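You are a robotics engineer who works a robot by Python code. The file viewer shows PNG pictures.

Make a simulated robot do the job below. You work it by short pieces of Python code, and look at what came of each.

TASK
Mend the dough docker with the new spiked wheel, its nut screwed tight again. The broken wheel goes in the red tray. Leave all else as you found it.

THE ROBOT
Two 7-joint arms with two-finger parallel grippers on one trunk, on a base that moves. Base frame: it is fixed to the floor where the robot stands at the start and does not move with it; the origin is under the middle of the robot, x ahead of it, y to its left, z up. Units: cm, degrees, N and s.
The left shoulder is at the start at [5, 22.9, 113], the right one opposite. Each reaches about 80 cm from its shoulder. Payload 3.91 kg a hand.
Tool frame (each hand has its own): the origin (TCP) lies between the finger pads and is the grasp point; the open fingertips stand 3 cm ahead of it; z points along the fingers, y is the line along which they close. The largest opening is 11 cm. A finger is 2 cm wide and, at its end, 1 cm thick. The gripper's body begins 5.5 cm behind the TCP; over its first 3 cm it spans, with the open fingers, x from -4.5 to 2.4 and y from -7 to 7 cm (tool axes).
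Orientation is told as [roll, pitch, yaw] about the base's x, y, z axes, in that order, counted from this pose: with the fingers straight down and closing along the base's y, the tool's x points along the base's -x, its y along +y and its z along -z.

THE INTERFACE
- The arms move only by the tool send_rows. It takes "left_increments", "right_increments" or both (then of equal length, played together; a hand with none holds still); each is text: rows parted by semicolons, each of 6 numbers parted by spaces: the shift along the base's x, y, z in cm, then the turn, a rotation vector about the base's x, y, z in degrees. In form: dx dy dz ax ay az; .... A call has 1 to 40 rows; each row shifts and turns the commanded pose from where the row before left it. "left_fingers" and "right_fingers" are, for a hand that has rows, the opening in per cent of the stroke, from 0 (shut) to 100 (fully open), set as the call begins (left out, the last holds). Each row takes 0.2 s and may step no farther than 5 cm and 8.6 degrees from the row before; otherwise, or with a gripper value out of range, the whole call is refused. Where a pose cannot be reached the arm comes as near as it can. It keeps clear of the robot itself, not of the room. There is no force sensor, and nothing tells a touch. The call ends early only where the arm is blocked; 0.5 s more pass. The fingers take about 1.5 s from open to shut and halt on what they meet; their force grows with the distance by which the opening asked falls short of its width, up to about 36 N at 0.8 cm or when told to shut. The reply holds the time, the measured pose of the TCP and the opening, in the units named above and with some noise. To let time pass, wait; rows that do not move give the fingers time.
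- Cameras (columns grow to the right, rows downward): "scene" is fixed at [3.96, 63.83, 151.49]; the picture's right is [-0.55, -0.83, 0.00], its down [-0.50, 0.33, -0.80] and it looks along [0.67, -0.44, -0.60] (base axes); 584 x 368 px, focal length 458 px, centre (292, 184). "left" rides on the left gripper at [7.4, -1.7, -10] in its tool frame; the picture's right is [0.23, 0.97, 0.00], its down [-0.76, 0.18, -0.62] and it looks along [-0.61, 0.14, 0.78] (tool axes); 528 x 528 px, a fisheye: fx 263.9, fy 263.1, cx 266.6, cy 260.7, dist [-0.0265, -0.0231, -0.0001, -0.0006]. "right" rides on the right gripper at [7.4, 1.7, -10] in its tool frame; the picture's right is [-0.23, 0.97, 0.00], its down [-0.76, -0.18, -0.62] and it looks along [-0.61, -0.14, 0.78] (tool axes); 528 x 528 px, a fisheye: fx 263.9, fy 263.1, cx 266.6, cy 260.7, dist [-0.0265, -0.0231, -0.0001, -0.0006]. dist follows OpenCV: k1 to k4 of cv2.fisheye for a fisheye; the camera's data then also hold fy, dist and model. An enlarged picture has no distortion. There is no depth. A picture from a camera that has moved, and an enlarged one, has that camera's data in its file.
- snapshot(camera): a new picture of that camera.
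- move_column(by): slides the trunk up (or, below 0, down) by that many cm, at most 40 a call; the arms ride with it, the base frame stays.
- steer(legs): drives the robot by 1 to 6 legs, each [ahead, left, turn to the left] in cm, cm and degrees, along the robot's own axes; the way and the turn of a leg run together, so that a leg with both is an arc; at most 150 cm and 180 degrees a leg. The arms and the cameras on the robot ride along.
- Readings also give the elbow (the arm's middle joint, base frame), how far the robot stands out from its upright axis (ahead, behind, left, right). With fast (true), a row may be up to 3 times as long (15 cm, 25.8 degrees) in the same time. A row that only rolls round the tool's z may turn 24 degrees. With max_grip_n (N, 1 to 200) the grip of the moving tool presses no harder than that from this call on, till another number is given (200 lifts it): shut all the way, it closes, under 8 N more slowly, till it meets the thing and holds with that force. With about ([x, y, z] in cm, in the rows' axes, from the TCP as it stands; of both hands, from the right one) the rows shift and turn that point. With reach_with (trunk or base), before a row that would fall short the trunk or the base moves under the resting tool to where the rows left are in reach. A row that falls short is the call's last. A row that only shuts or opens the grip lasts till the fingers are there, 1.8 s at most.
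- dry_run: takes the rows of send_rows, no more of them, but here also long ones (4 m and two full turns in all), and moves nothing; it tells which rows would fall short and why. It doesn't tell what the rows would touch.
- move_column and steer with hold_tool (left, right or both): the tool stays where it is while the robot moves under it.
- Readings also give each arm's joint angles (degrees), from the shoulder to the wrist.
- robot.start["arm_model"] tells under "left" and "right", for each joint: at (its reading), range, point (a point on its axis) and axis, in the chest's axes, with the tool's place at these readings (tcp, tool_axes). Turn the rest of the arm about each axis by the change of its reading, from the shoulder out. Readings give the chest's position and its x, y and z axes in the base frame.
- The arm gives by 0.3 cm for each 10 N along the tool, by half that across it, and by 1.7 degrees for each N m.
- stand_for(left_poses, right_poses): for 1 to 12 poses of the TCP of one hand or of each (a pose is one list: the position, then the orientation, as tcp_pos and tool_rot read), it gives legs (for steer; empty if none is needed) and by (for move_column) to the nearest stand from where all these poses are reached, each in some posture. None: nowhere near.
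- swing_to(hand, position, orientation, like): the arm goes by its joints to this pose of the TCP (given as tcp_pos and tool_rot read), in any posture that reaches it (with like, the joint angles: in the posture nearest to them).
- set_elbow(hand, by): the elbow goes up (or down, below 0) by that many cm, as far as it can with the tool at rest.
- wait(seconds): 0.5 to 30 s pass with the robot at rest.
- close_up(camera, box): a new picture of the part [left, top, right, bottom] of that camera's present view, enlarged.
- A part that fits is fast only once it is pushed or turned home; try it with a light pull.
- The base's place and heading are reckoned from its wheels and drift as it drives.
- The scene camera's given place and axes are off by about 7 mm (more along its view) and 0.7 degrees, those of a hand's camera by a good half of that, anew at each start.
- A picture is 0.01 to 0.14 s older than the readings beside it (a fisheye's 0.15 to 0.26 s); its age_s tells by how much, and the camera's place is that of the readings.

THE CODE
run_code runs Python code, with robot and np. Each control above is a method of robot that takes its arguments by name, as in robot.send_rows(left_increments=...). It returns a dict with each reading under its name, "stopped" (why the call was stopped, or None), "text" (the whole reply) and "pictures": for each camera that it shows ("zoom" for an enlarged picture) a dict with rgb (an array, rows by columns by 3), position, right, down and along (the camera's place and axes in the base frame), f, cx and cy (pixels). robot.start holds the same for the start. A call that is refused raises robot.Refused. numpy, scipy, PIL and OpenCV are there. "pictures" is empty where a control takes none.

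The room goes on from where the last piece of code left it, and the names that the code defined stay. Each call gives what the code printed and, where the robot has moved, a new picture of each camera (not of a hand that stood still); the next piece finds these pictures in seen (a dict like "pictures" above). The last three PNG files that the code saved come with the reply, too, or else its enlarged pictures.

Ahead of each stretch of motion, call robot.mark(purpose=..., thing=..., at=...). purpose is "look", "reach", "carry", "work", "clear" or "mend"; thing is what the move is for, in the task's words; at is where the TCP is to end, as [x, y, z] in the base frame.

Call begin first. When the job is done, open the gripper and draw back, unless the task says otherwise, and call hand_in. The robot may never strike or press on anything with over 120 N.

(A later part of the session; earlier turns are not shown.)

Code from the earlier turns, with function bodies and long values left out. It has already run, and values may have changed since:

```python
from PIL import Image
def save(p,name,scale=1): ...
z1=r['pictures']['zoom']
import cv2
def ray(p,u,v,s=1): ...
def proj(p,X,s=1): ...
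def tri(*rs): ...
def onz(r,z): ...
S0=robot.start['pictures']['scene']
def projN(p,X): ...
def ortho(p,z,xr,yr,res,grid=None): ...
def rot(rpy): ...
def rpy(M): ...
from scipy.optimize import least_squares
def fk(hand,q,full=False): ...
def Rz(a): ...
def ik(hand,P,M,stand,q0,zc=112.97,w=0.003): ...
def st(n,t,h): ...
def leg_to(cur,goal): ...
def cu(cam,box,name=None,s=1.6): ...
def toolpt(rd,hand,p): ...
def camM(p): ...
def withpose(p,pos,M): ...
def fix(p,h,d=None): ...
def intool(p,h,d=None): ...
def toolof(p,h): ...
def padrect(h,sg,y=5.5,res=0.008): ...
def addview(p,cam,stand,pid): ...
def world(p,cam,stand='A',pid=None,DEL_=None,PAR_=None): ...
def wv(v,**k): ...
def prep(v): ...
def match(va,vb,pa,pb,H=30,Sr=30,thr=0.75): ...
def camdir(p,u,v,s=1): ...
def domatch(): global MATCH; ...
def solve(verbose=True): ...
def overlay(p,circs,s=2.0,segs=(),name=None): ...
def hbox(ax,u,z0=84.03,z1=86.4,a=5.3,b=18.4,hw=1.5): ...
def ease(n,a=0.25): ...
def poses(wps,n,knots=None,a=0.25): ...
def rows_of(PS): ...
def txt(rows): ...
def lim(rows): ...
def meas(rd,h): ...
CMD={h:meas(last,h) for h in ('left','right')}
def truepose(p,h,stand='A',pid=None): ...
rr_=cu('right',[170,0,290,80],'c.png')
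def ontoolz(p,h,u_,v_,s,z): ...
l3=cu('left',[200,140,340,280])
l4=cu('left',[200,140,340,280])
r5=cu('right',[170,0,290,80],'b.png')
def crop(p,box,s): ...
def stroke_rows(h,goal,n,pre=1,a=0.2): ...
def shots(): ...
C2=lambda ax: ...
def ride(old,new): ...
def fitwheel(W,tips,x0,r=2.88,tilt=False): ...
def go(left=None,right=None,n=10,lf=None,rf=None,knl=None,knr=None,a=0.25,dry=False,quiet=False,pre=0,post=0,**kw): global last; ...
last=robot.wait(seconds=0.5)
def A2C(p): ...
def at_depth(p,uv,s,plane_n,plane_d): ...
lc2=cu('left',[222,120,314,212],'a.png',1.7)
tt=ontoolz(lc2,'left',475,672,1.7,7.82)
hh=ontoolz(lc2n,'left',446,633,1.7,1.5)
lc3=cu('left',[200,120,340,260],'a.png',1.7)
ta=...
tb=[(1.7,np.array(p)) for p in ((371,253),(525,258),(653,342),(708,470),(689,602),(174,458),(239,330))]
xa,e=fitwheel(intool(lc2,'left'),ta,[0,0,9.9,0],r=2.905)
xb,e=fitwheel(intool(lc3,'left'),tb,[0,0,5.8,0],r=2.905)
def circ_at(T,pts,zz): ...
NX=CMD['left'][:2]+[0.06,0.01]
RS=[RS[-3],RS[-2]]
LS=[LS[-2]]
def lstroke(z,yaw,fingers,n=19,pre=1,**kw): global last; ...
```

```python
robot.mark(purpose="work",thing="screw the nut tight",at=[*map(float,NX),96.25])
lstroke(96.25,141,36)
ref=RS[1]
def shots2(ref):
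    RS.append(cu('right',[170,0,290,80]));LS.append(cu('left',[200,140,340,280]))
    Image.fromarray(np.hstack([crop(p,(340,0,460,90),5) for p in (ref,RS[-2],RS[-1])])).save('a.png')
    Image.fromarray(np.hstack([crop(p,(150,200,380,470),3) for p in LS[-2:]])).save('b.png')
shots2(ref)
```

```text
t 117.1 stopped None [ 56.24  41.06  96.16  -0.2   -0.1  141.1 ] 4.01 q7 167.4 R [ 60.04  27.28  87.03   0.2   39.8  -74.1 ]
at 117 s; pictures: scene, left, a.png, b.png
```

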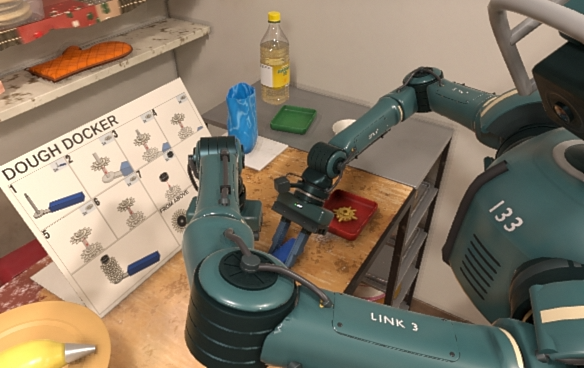

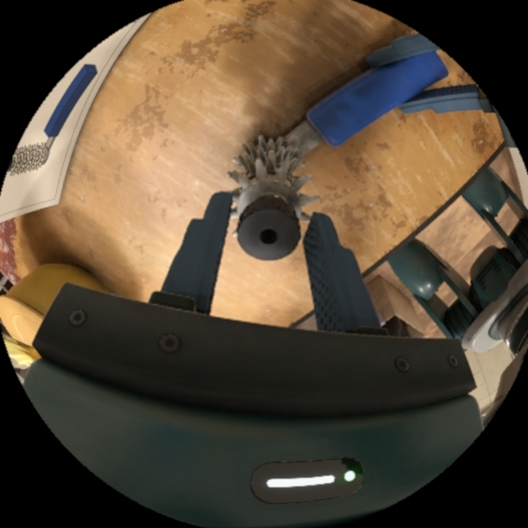

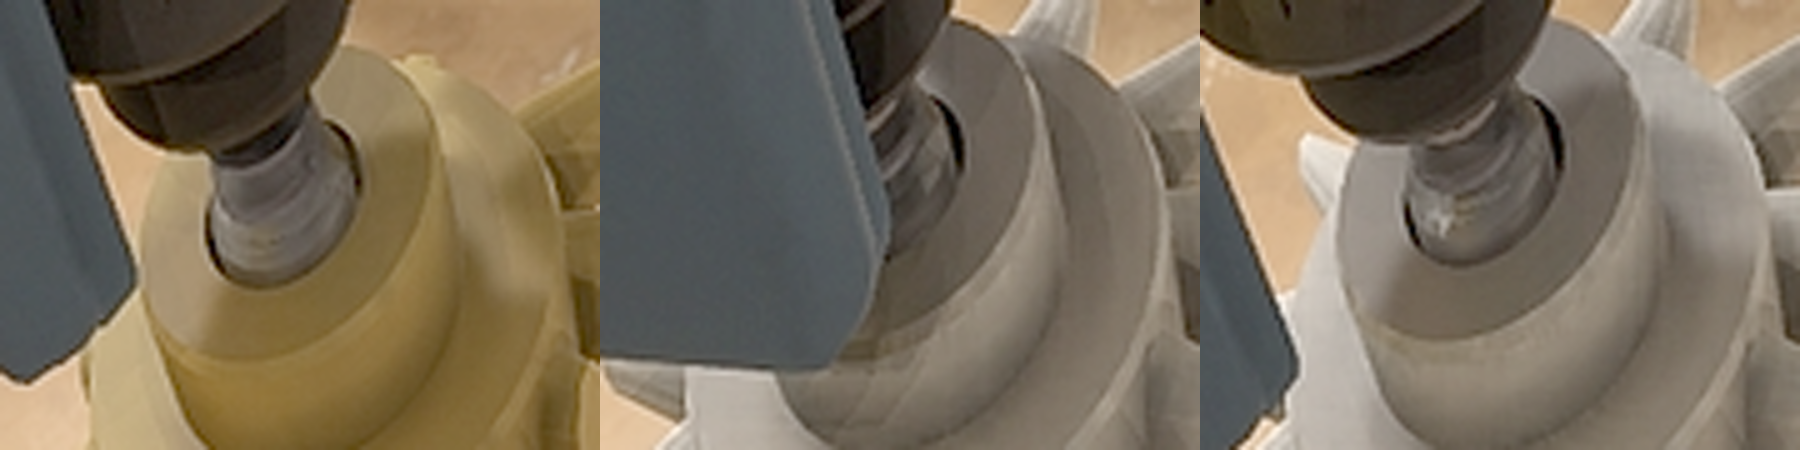

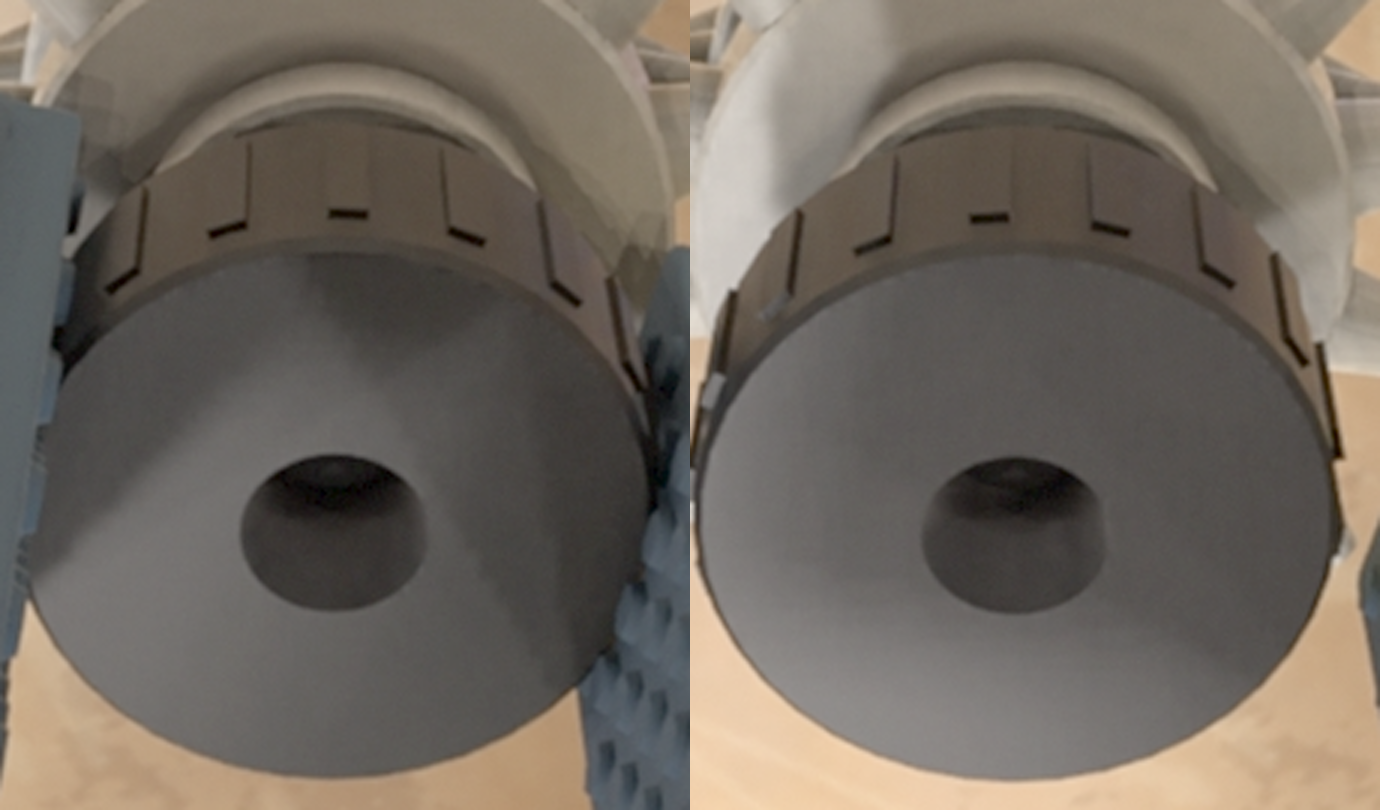

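```python
NX=NX+rot([0,0,141])[:2,:2]@[0,-0.03]
robot.mark(purpose="work",thing="screw the nut tight",at=[*map(float,NX),96.1])
lstroke(96.10,-193,0)
lstroke(96.13,141,36)
shots2(RS[0])
```

```text
t 121.9 stopped None [ 56.3   41.15  96.09  -0.2    0.2  167.1 ] 2.82 q7 -165.5 R [ 60.06  27.29  87.03   0.2   39.8  -74.1 ]
t 126.5 stopped None [ 56.21  41.2   95.95   0.    -0.1  141.2 ] 4.0 q7 167.5 R [ 60.04  27.29  87.03   0.2   40.   -74.  ]
at 127 s; pictures: scene, a.png, b.png
```

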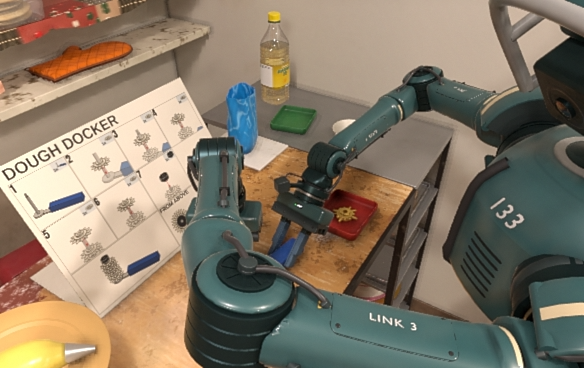

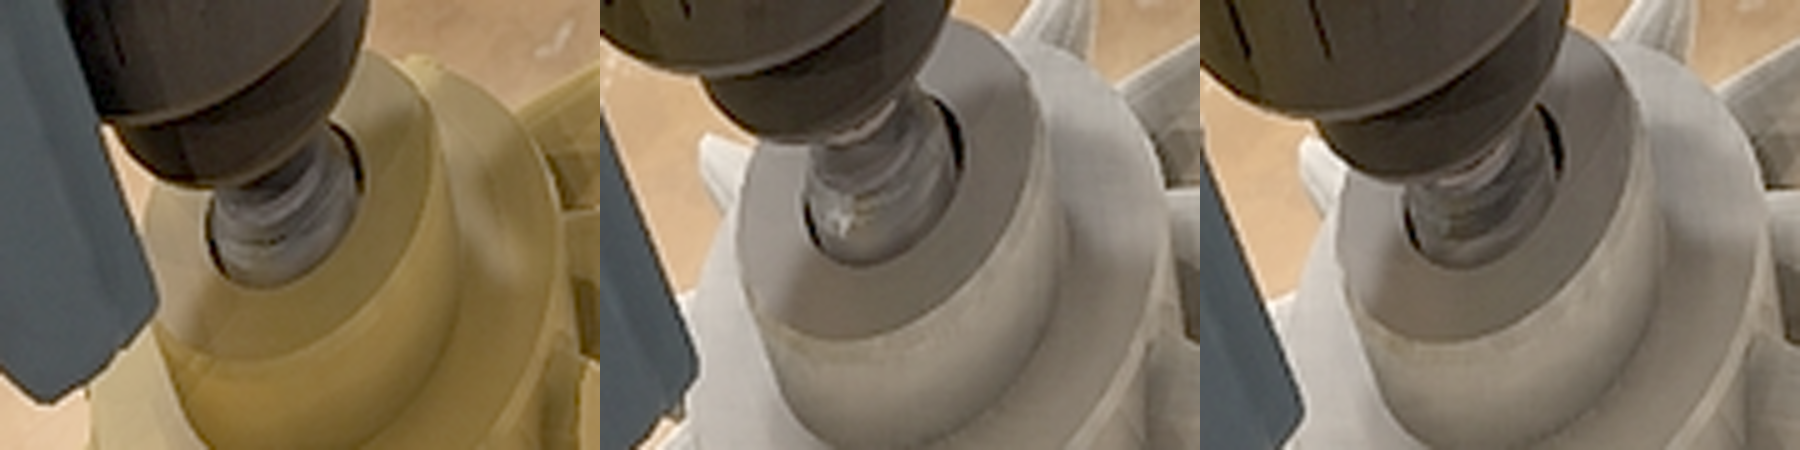

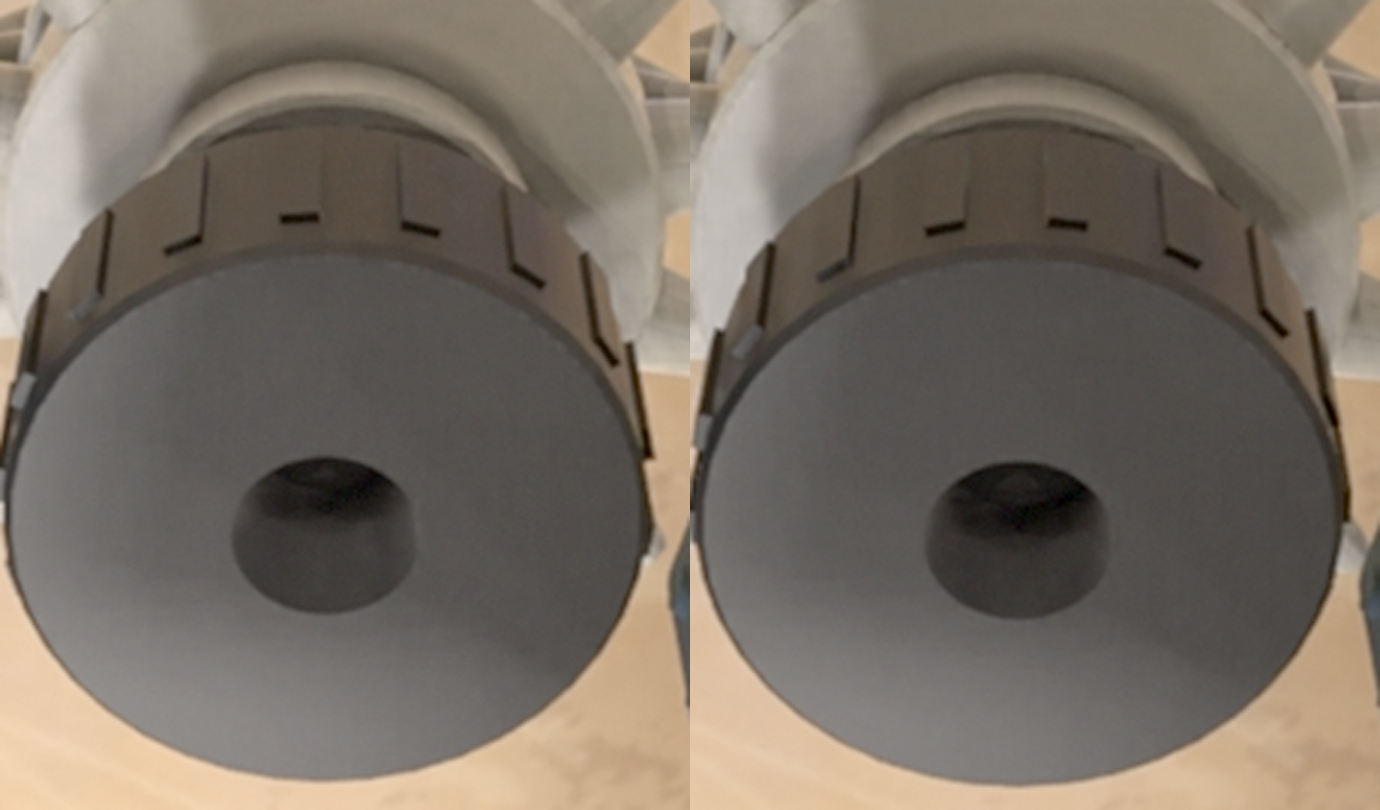

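```python
robot.mark(purpose="work",thing="screw the nut tight",at=[*map(float,NX),96.0])
lstroke(96.0,-193,0)
lstroke(96.05,141,36)
shots2(r5)
```

```text
t 131.1 stopped None [ 56.28  41.02  95.86  -0.1    0.   166.9 ] 2.84 q7 -165.7 R [ 60.04  27.24  87.03   0.2   40.   -73.9 ]
t 135.7 stopped None [ 56.32  40.99  95.83   0.     0.   141.4 ] 3.98 q7 167.7 R [ 60.04  27.29  87.03   0.1   40.   -74.  ]
at 136 s; pictures: scene, a.png, b.png
```

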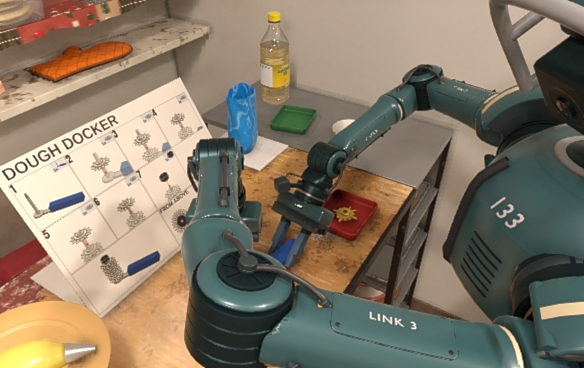

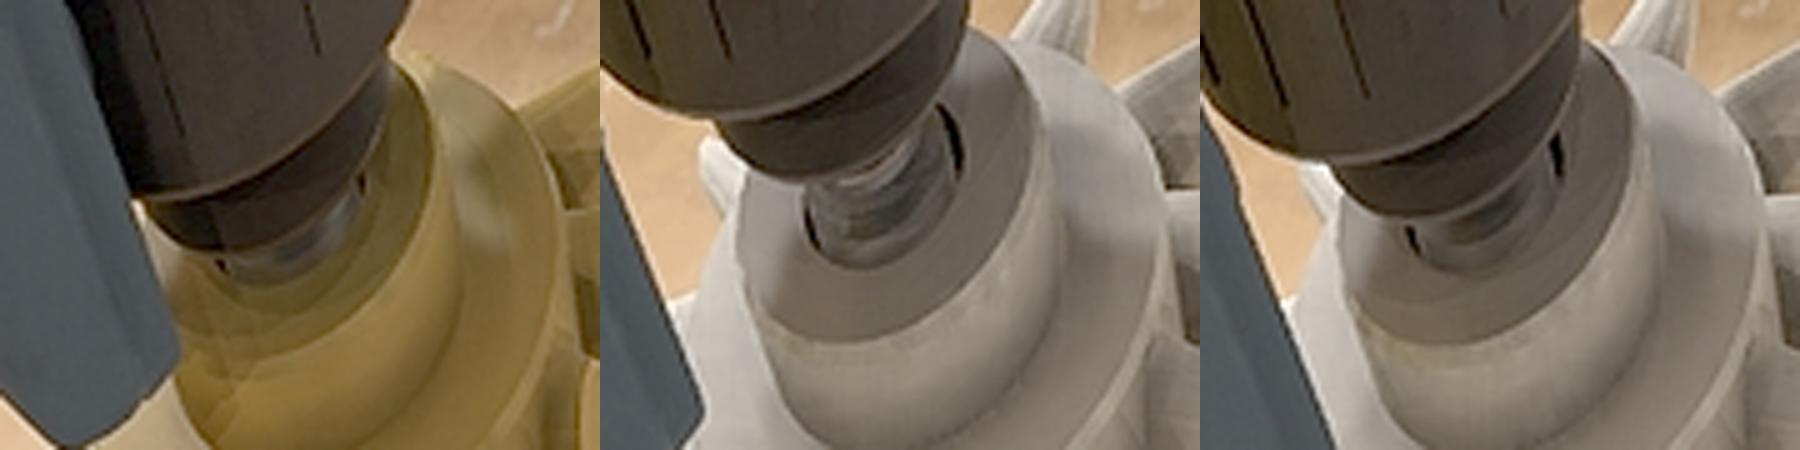

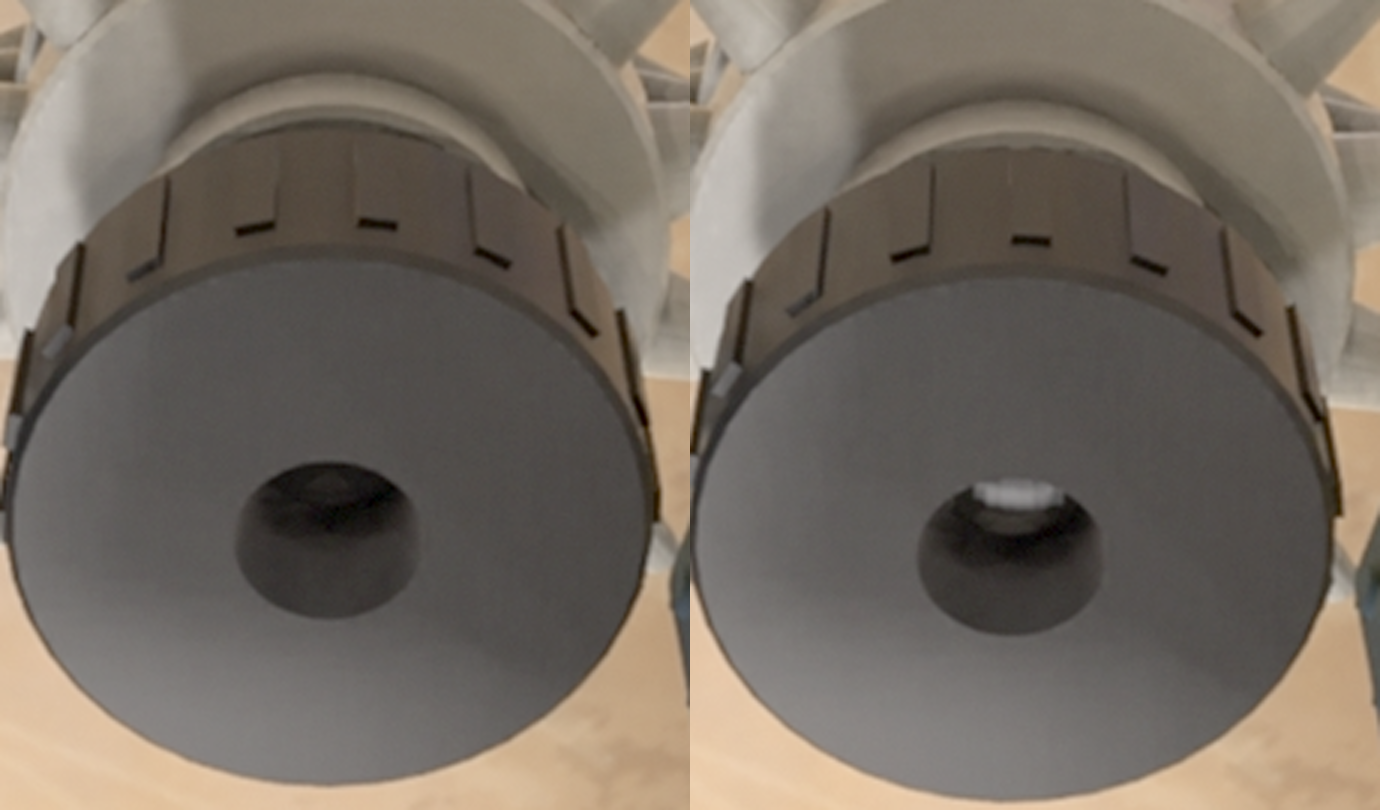

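```python
robot.mark(purpose="work",thing="screw the nut tight",at=[*map(float,NX),95.93])
lstroke(95.93,-193,0)
lstroke(96.02,141,36)
shots2(rr_)
```

```text
t 140.5 stopped None [ 56.22  41.11  95.74   0.     0.   167.2 ] 2.68 q7 -165.5 R [ 60.06  27.3   87.03   0.1   39.9  -73.8 ]
t 145.1 stopped None [ 56.29  41.02  95.95  -0.2    0.   141.1 ] 3.99 q7 167.8 R [ 60.08  27.31  87.03   0.1   39.9  -73.8 ]
at 145 s; pictures: scene, a.png, b.png
```

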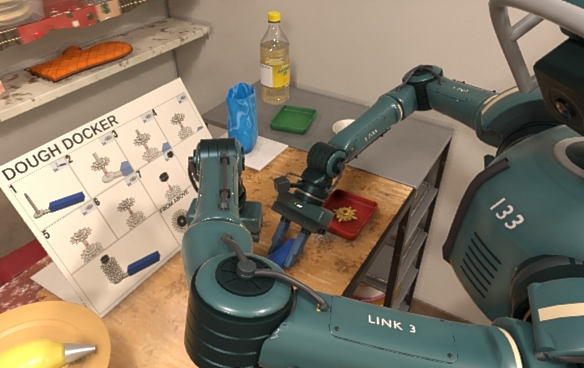

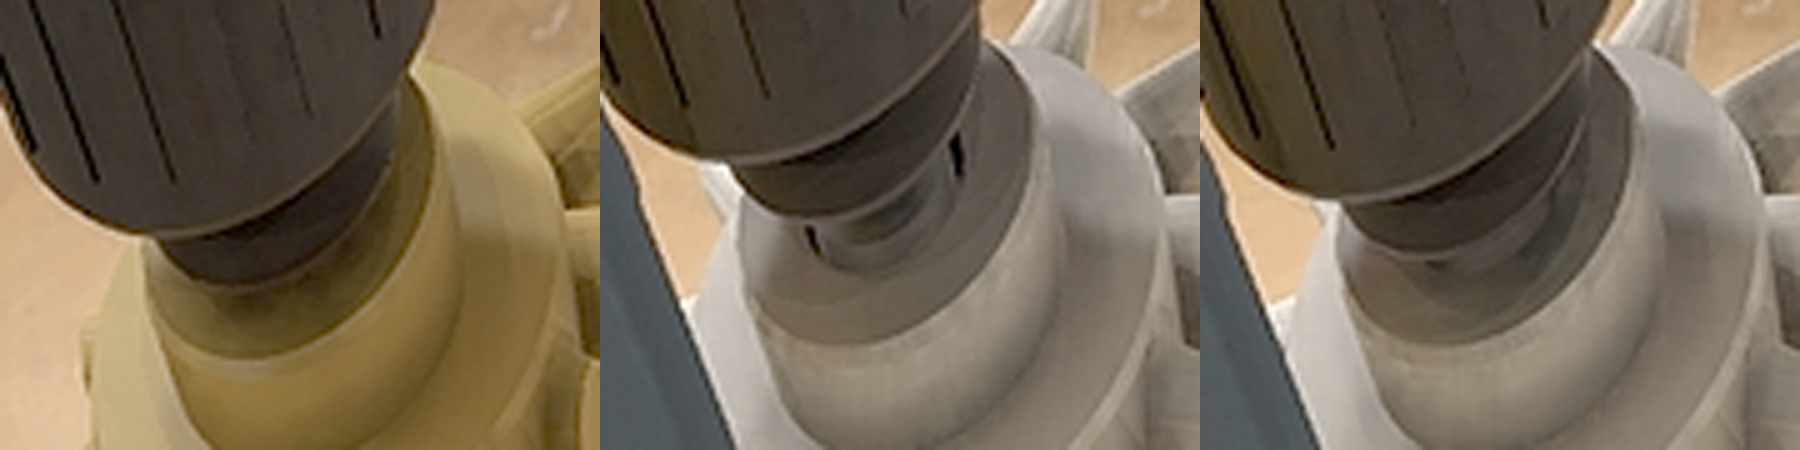

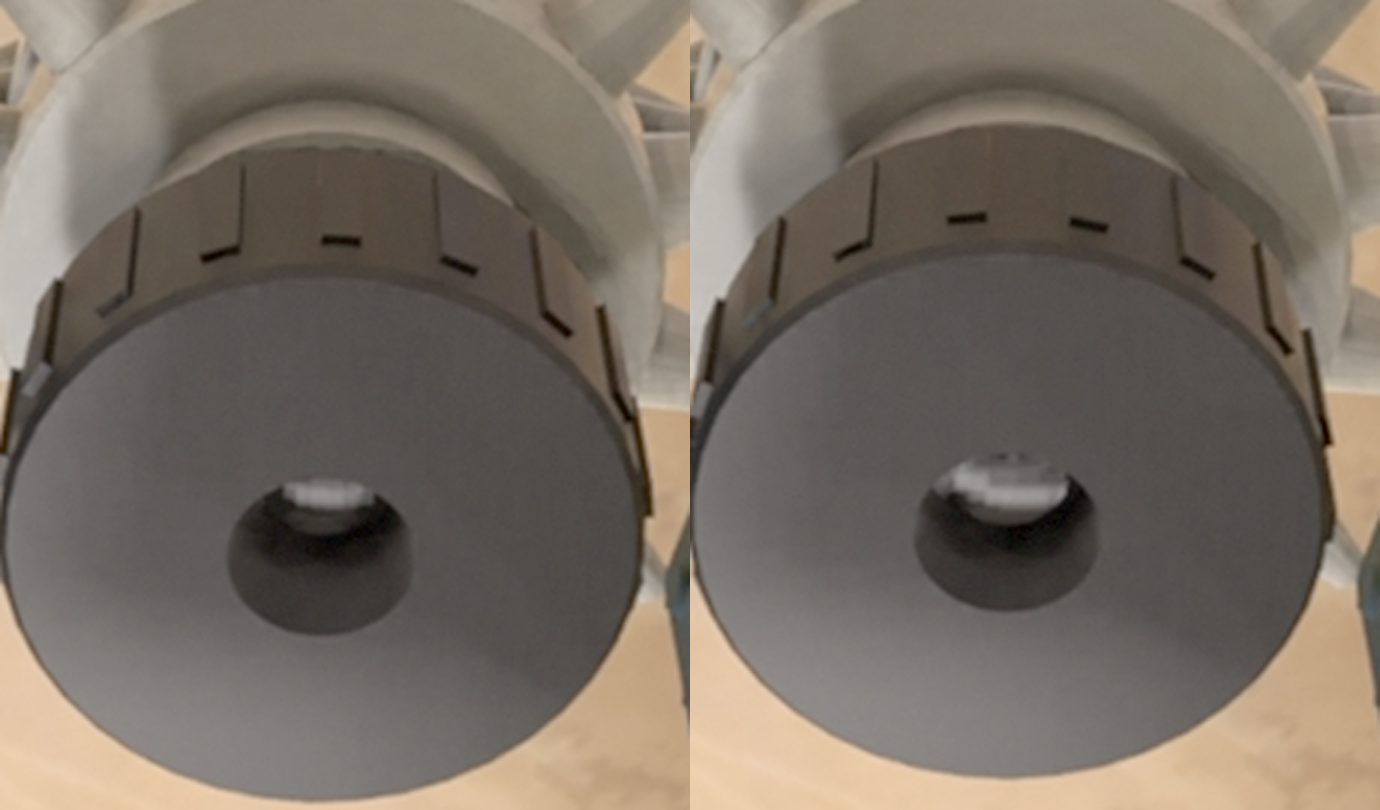

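```python
NX=NX+rot([0,0,141])[:2,:2]@[0,-0.05]
robot.mark(purpose="work",thing="screw the nut tight",at=[*map(float,NX),95.95])
lstroke(95.95,141-150,0,n=12)
LS.append(cu('left',[200,140,340,280])); RS.append(cu('right',[170,0,290,80]))
def show():
    Image.fromarray(np.hstack([crop(p,(150,200,380,470),2.4) for p in [l4]+LS[-2:]])).save('b.png')
    Image.fromarray(np.hstack([crop(p,(340,0,460,90),5) for p in (rr_,RS[-2],RS[-1])])).save('a.png')
show(); print('lag',(last['left_tool_rot'][2]-CMD['left'][5]+180)%360-180)
```

```text
t 148.2 stopped None [56.18 41.14 95.68  0.2   0.2  -8.2 ] 2.91 q7 18.9 R [ 60.2   27.23  87.04   0.1   39.9  -74.7 ]
lag 0.8000000000000114
at 148 s; pictures: scene, left, b.png, a.png
```

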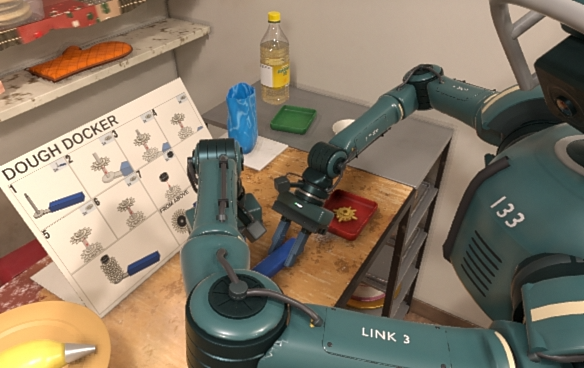

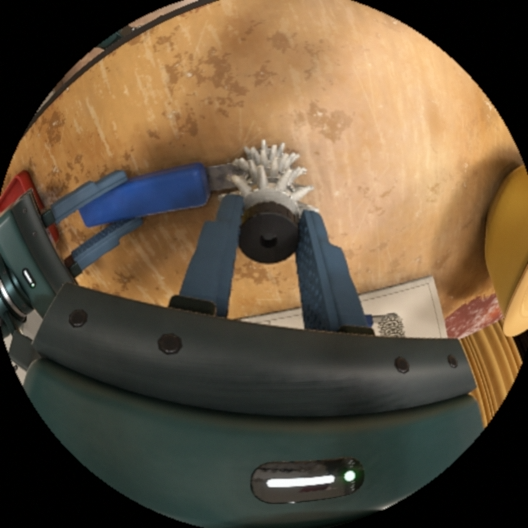

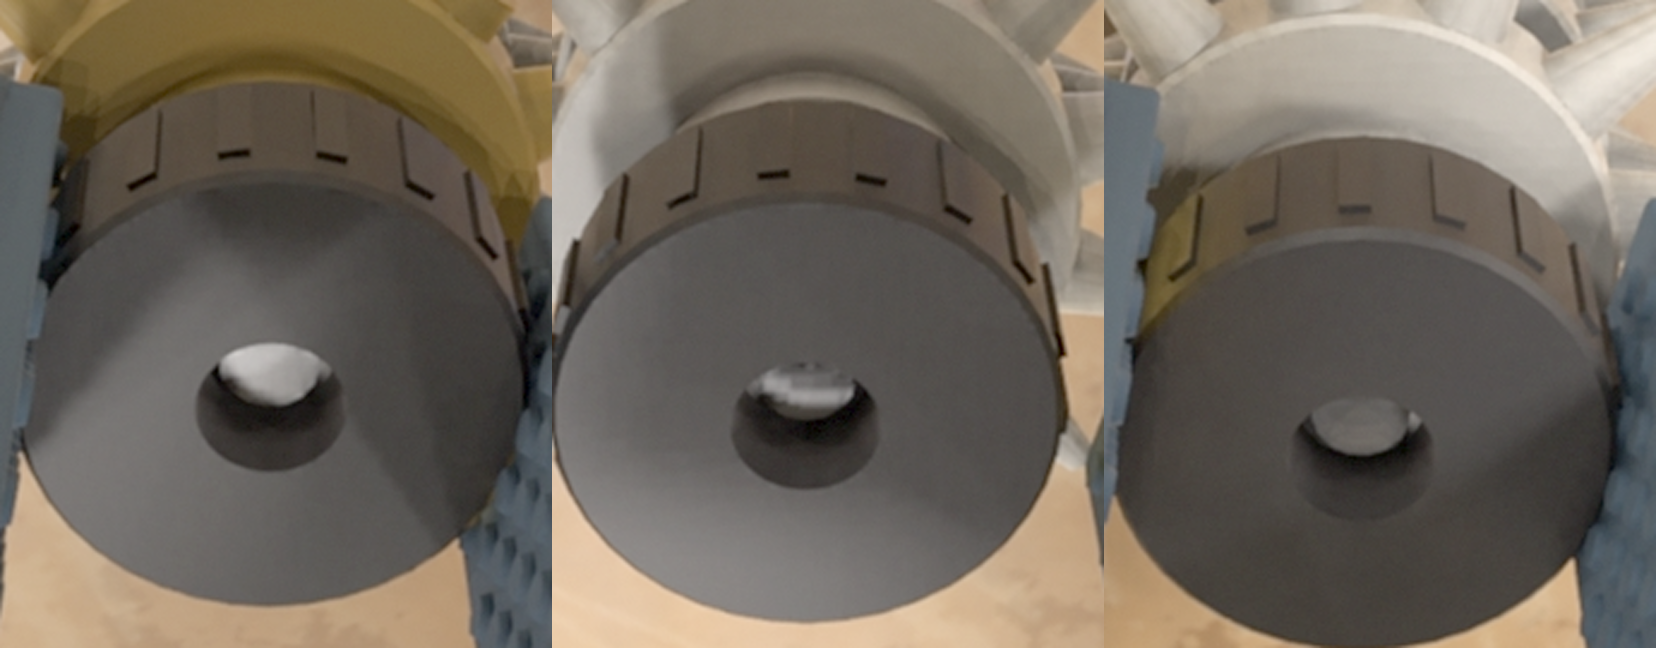

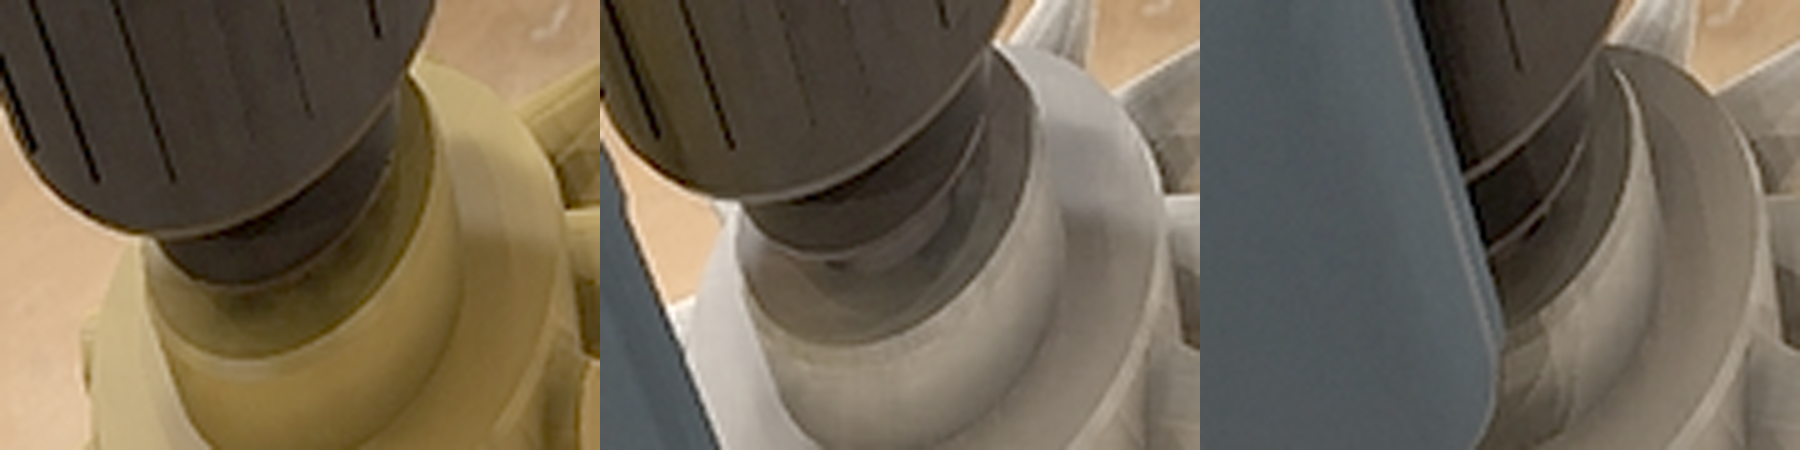

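```python
robot.mark(purpose="work",thing="screw the nut tight",at=[*map(float,NX),95.95])
go(left=[*NX,95.95,0,0,CMD['left'][5]-14],n=3,post=1)
print('R',meas(last,'right'),'lag',(last['left_tool_rot'][2]-CMD['left'][5]+180)%360-180)
LS.append(cu('left',[200,140,340,280])); RS.append(cu('right',[170,0,290,80])); show()
Image.fromarray(np.hstack([cv2.resize(p['rgb'].astype(np.uint8),None,fx=1.5,fy=1.5,interpolation=cv2.INTER_CUBIC) for p in LS[-2:]])).save('c.png')
```

```text
left cmd [ 56.231  41.117  95.95    0.      0.    -23.   ] meas [ 56.2   41.1   95.68  -0.2    0.1  -23.1 ] open 2.8 q [94.8, 12.6, -94.9, 79.5, 95.4, -87.2, 4.0]
R [ 60.08  27.24  86.96   0.1   39.9  -73.9 ] lag -0.09999999999999432
at 149 s; pictures: scene, left, b.png, a.png, c.png
```

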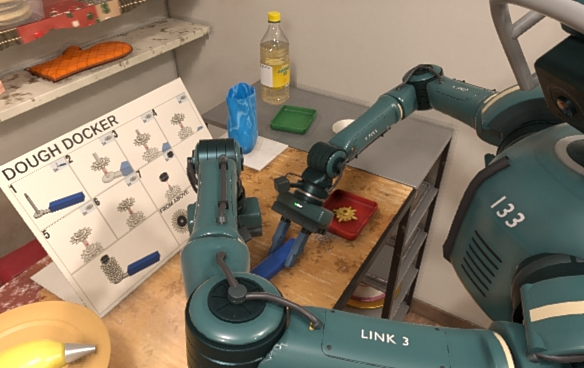

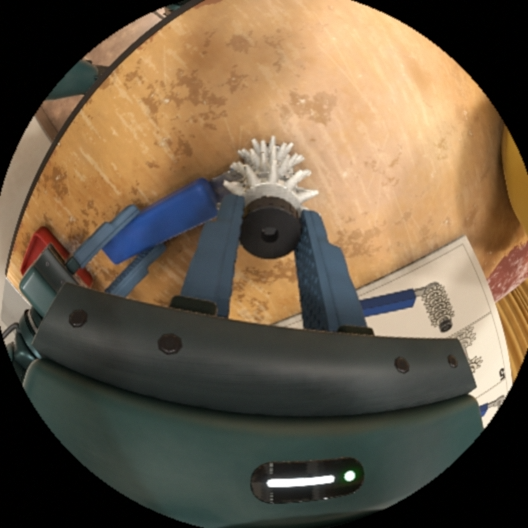

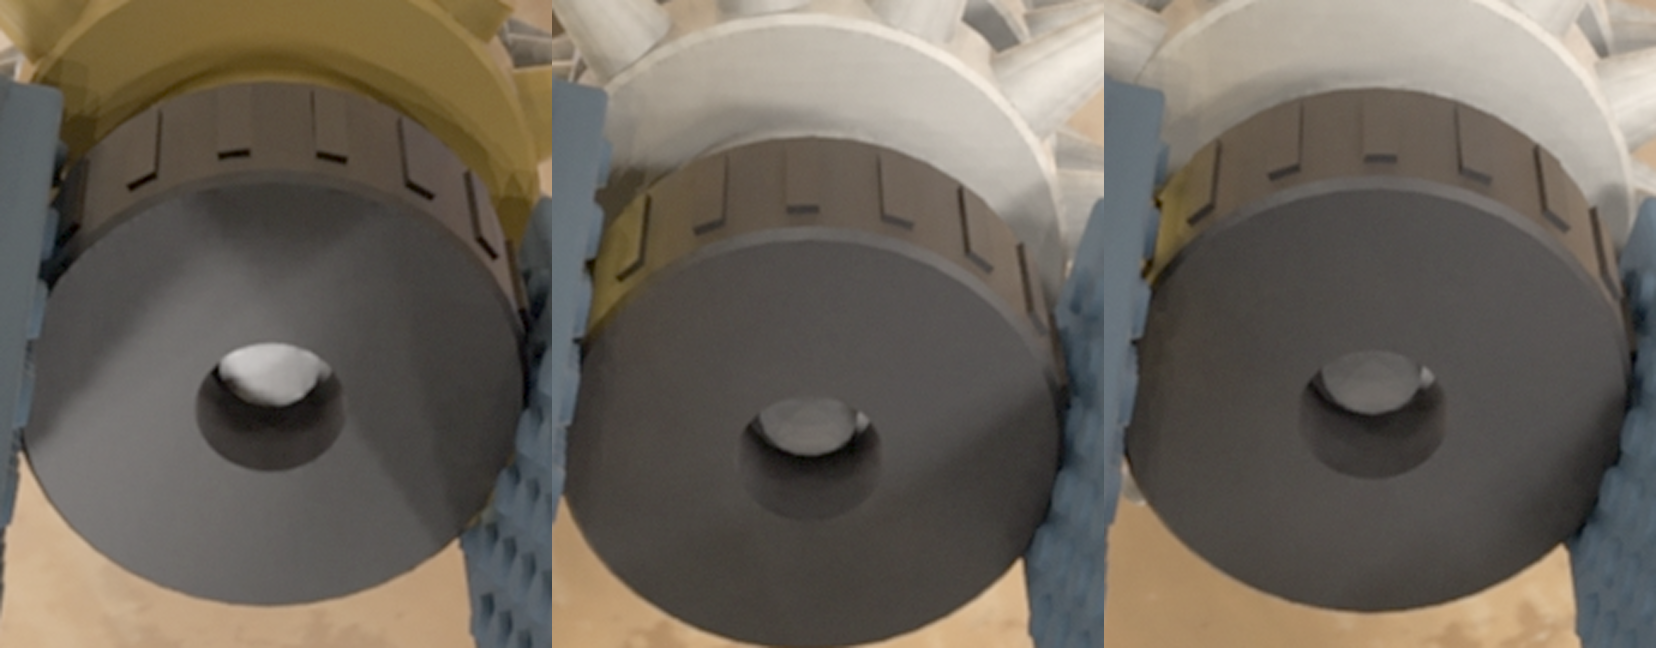

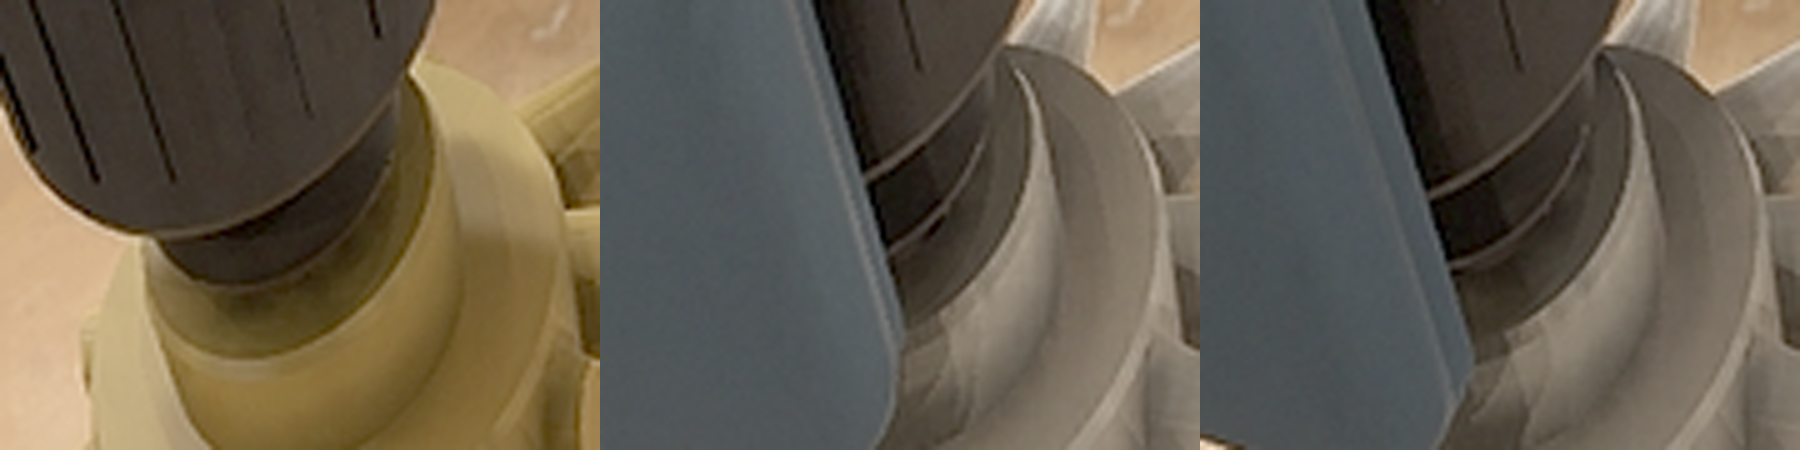

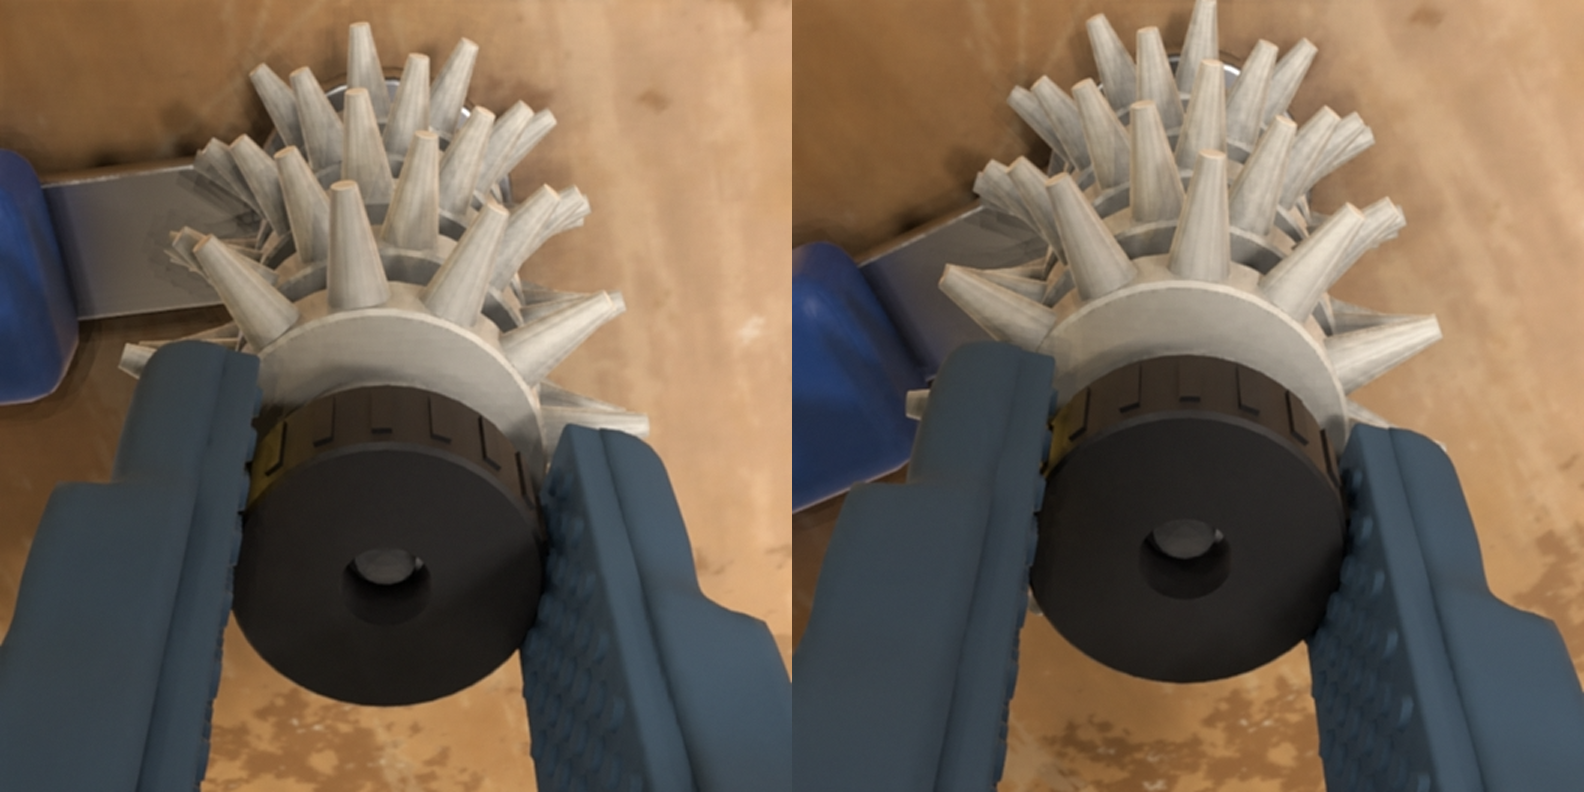

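```python
def unwrap(p,h,holeuv,s,ztool_guess,name=None):
    T=intool(p,h)
    # fit nut top height from the hole centre ray and known axis height guess
    c=ontoolz(p,h,*holeuv,s,ztool_guess); return T,c
def ribs(p,holeuv,zt,yaw):
    T,c=unwrap(p,'left',holeuv,1,zt)
    az=np.arange(-60,60,0.1); zz=np.arange(-0.1,1.3,0.01)
    A,Z=np.meshgrid(az,zz); 
    base=np.degrees(np.arctan2(T['position'][1]-c[1],T['position'][0]-c[0]))
    # world azimuth of tool angle phi is yaw+180-phi
    w0=np.round((yaw+180-base)/20)*20; phi=np.radians(yaw+180-(w0+A))
    P=np.stack([c[0]+1.5*np.cos(phi),c[1]+1.5*np.sin(phi),c[2]+Z],-1); uv=projN(T,P).astype(np.float32)
    im=cv2.remap(np.ascontiguousarray(p['rgb']).astype(np.uint8),uv[...,0],uv[...,1],cv2.INTER_CUBIC)
    im=np.clip(im.astype(float)*3,0,255).astype(np.uint8)
    for a in range(-60,60,20): cv2.line(im,(int((a+60)*10),0),(int((a+60)*10),15),(255,0,0),1)
    return im
hp=lambda x,y:(150+(x+.5)/2.4-.5,200+(y+.5)/2.4-.5)
ims=[ribs(l4,hp(270,407),1.42,-195.75+74.4-74.4),ribs(LS[-2],hp(811-552,457),1.25,-8.2+74.7-74.4),ribs(LS[-1],hp(1373-1104,414),1.25,-23.1+73.9-74.4)]
Image.fromarray(np.vstack(ims)).save('a.png')
Image.fromarray(np.hstack([crop(p,(340,0,460,70),7) for p in (rr_,RS[-1])])).save('b.png')
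```

```text
at 149 s; pictures: a.png, b.png
```

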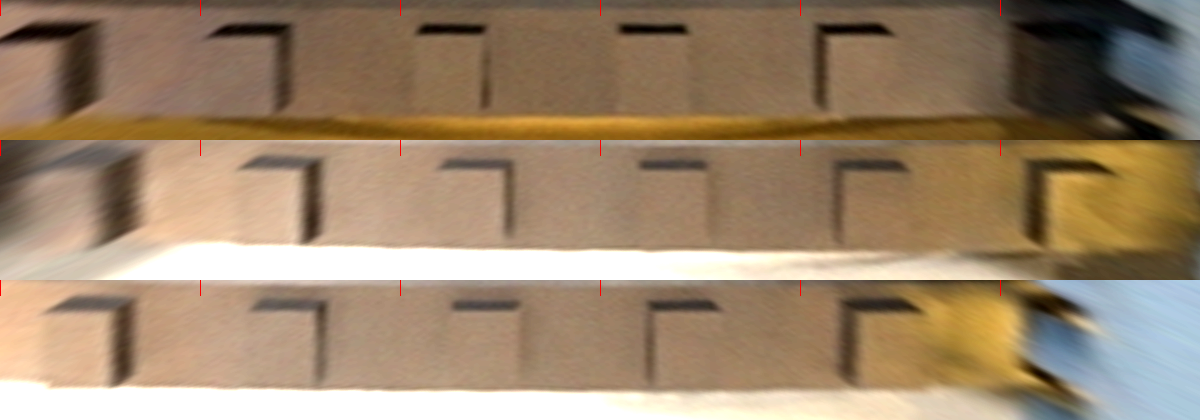

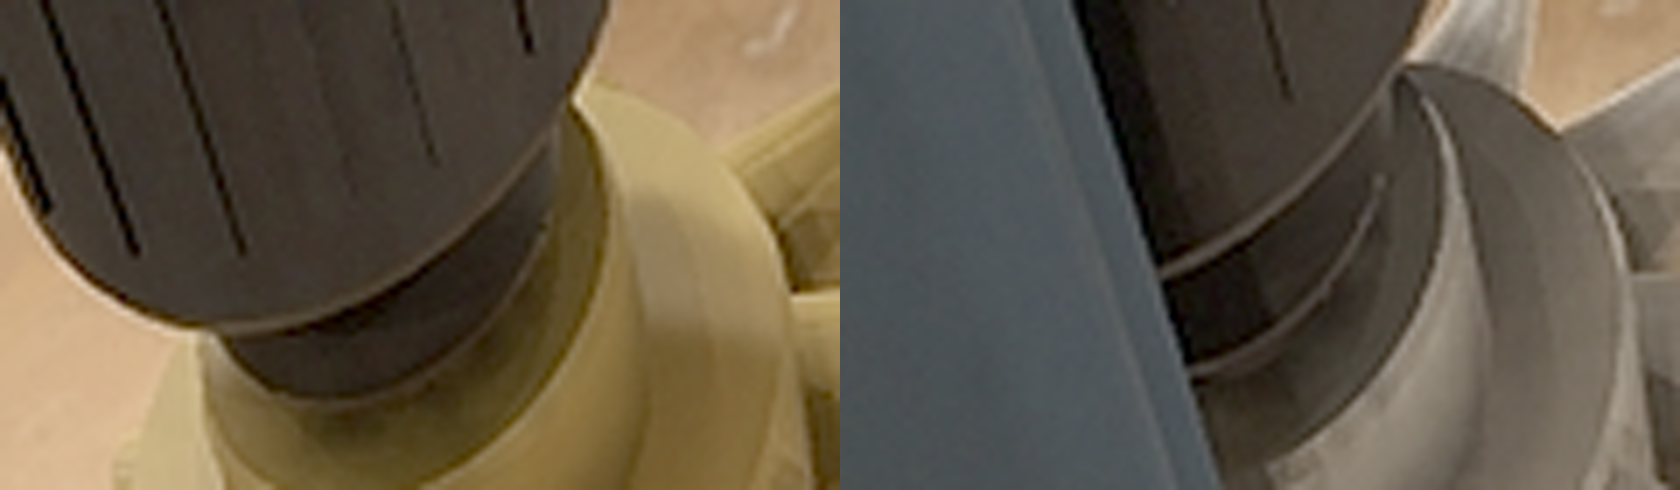

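```python
def holeview(p,holeuv,zt):
    T,c=unwrap(p,'left',holeuv,1,zt)
    v=T['position'][:2]-c[:2]; ang=np.degrees(np.arctan2(np.linalg.norm(v),c[2]-T['position'][2])); v/=np.linalg.norm(v); w=np.array([-v[1],v[0]])
    a=np.arange(0.6,-0.6,-0.003); A,B=np.meshgrid(a,-a,indexing='ij')
    P=np.stack([c[0]+A*v[0]+B*w[0],c[1]+A*v[1]+B*w[1],c[2]+0*A],-1); uv=projN(T,P).astype(np.float32)
    im=cv2.remap(np.ascontiguousarray(p['rgb']).astype(np.uint8),uv[...,0],uv[...,1],cv2.INTER_CUBIC)
    prof=im[:,180:220].mean((1,2)); g=np.gradient(cv2.GaussianBlur(prof[:,None],(0,0),2)[:,0])
    top=30+np.argmax(g[30:90]); far=120+np.argmin(g[120:260])
    print('view angle',ang,'near rim',a[top],'tip far edge',a[far],'depth',(a[far]-(a[top]-0.43)+0.31)/np.tan(np.radians(ang)))
    return np.clip(im*2.0,0,255).astype(np.uint8)
ims=[holeview(l4,hp(270,407),1.42),holeview(l3,((465+.5)/1.7-.5,(622+.5)/1.7-.5),1.47),holeview(LS[-3],hp(806-552,426),1.42),holeview(LS[-2],hp(811-552,457),1.25),holeview(LS[-1],hp(1373-1104,414),1.25)]
Image.fromarray(np.hstack(ims)).save('a.png')
```

```text
view angle 33.078056570405884 near rim 0.4229999999999998 tip far edge 0.020999999999999464 depth 0.5189252695453858
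view angle 32.86965327679663 near rim 0.4229999999999998 tip far edge 0.0599999999999995 depth 0.5834306151299817
view angle 33.576932944800845 near rim 0.35099999999999976 tip far edge 0.15299999999999958 depth 0.8164885438095238
view angle 34.40490333867142 near rim 0.3869999999999998 tip far edge 0.020999999999999464 depth 0.5461129609965066
view angle 33.2635976123108 near rim 0.4169999999999998 tip far edge 0.008999999999999453 depth 0.5061221587263558
at 149 s; pictures: a.png
```

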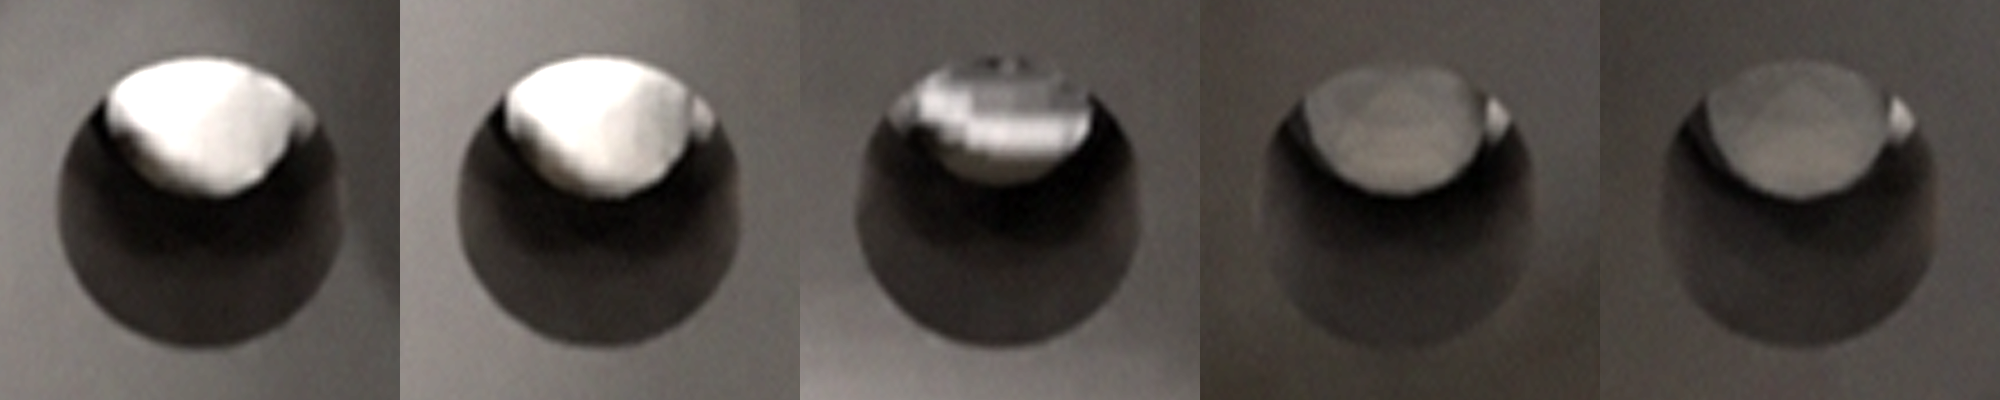

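```python
cl,cr=CMD['left'].copy(),CMD['right'].copy()
kw=dict(left=[[cl[0],cl[1],100.5,0,0,cl[5]],[38,60,106,0,0,cl[5]]],knl=[0,0.3,1],
        right=[[cr[0]+0.4,cr[1]-1.6,92.5,0,40,cr[5]],[57,14,104,0,30,cr[5]]],knr=[0,0.35,1],n=14,pre=1)
if go(dry=True,**kw)=='every row is in reach':
    robot.mark(purpose="clear",thing="dough docker",at=[38,60,106]); go(lf=100,rf=100,**kw)
    e1=cu('scene',[190,250,285,315]); cu('scene',[195,60,400,250],'b.png')
    Image.fromarray(np.hstack([cv2.resize(np.ascontiguousarray(p['rgb'][:,120:400]).astype(np.uint8),None,fx=2.6,fy=2.6,interpolation=cv2.INTER_CUBIC) for p in (z1,e1)])).save('a.png')
    Image.fromarray(np.hstack([S0['rgb'],robot.snapshot(camera='scene')['pictures']['scene']['rgb']]).astype(np.uint8)).save('c.png')
```

```text
left (np.float64(5.174404268153959), np.float64(0.0))
right (np.float64(2.8630585603624077), np.float64(2.064504710530179))
every row is in reach
Traceback (most recent call last):
  File "code70", line 6, in <module>
    robot.mark(purpose="clear",thing="dough docker",at=[38,60,106]); go(lf=100,rf=100,**kw)
                                                                     ~~^^^^^^^^^^^^^^^^^^^^
  File "code46", line 13, in go
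    last=robot.send_rows(**args); CMD.update(new)
Refused: row 12 steps farther than a row can; nothing moved
at 149 s; pictures: scene
```

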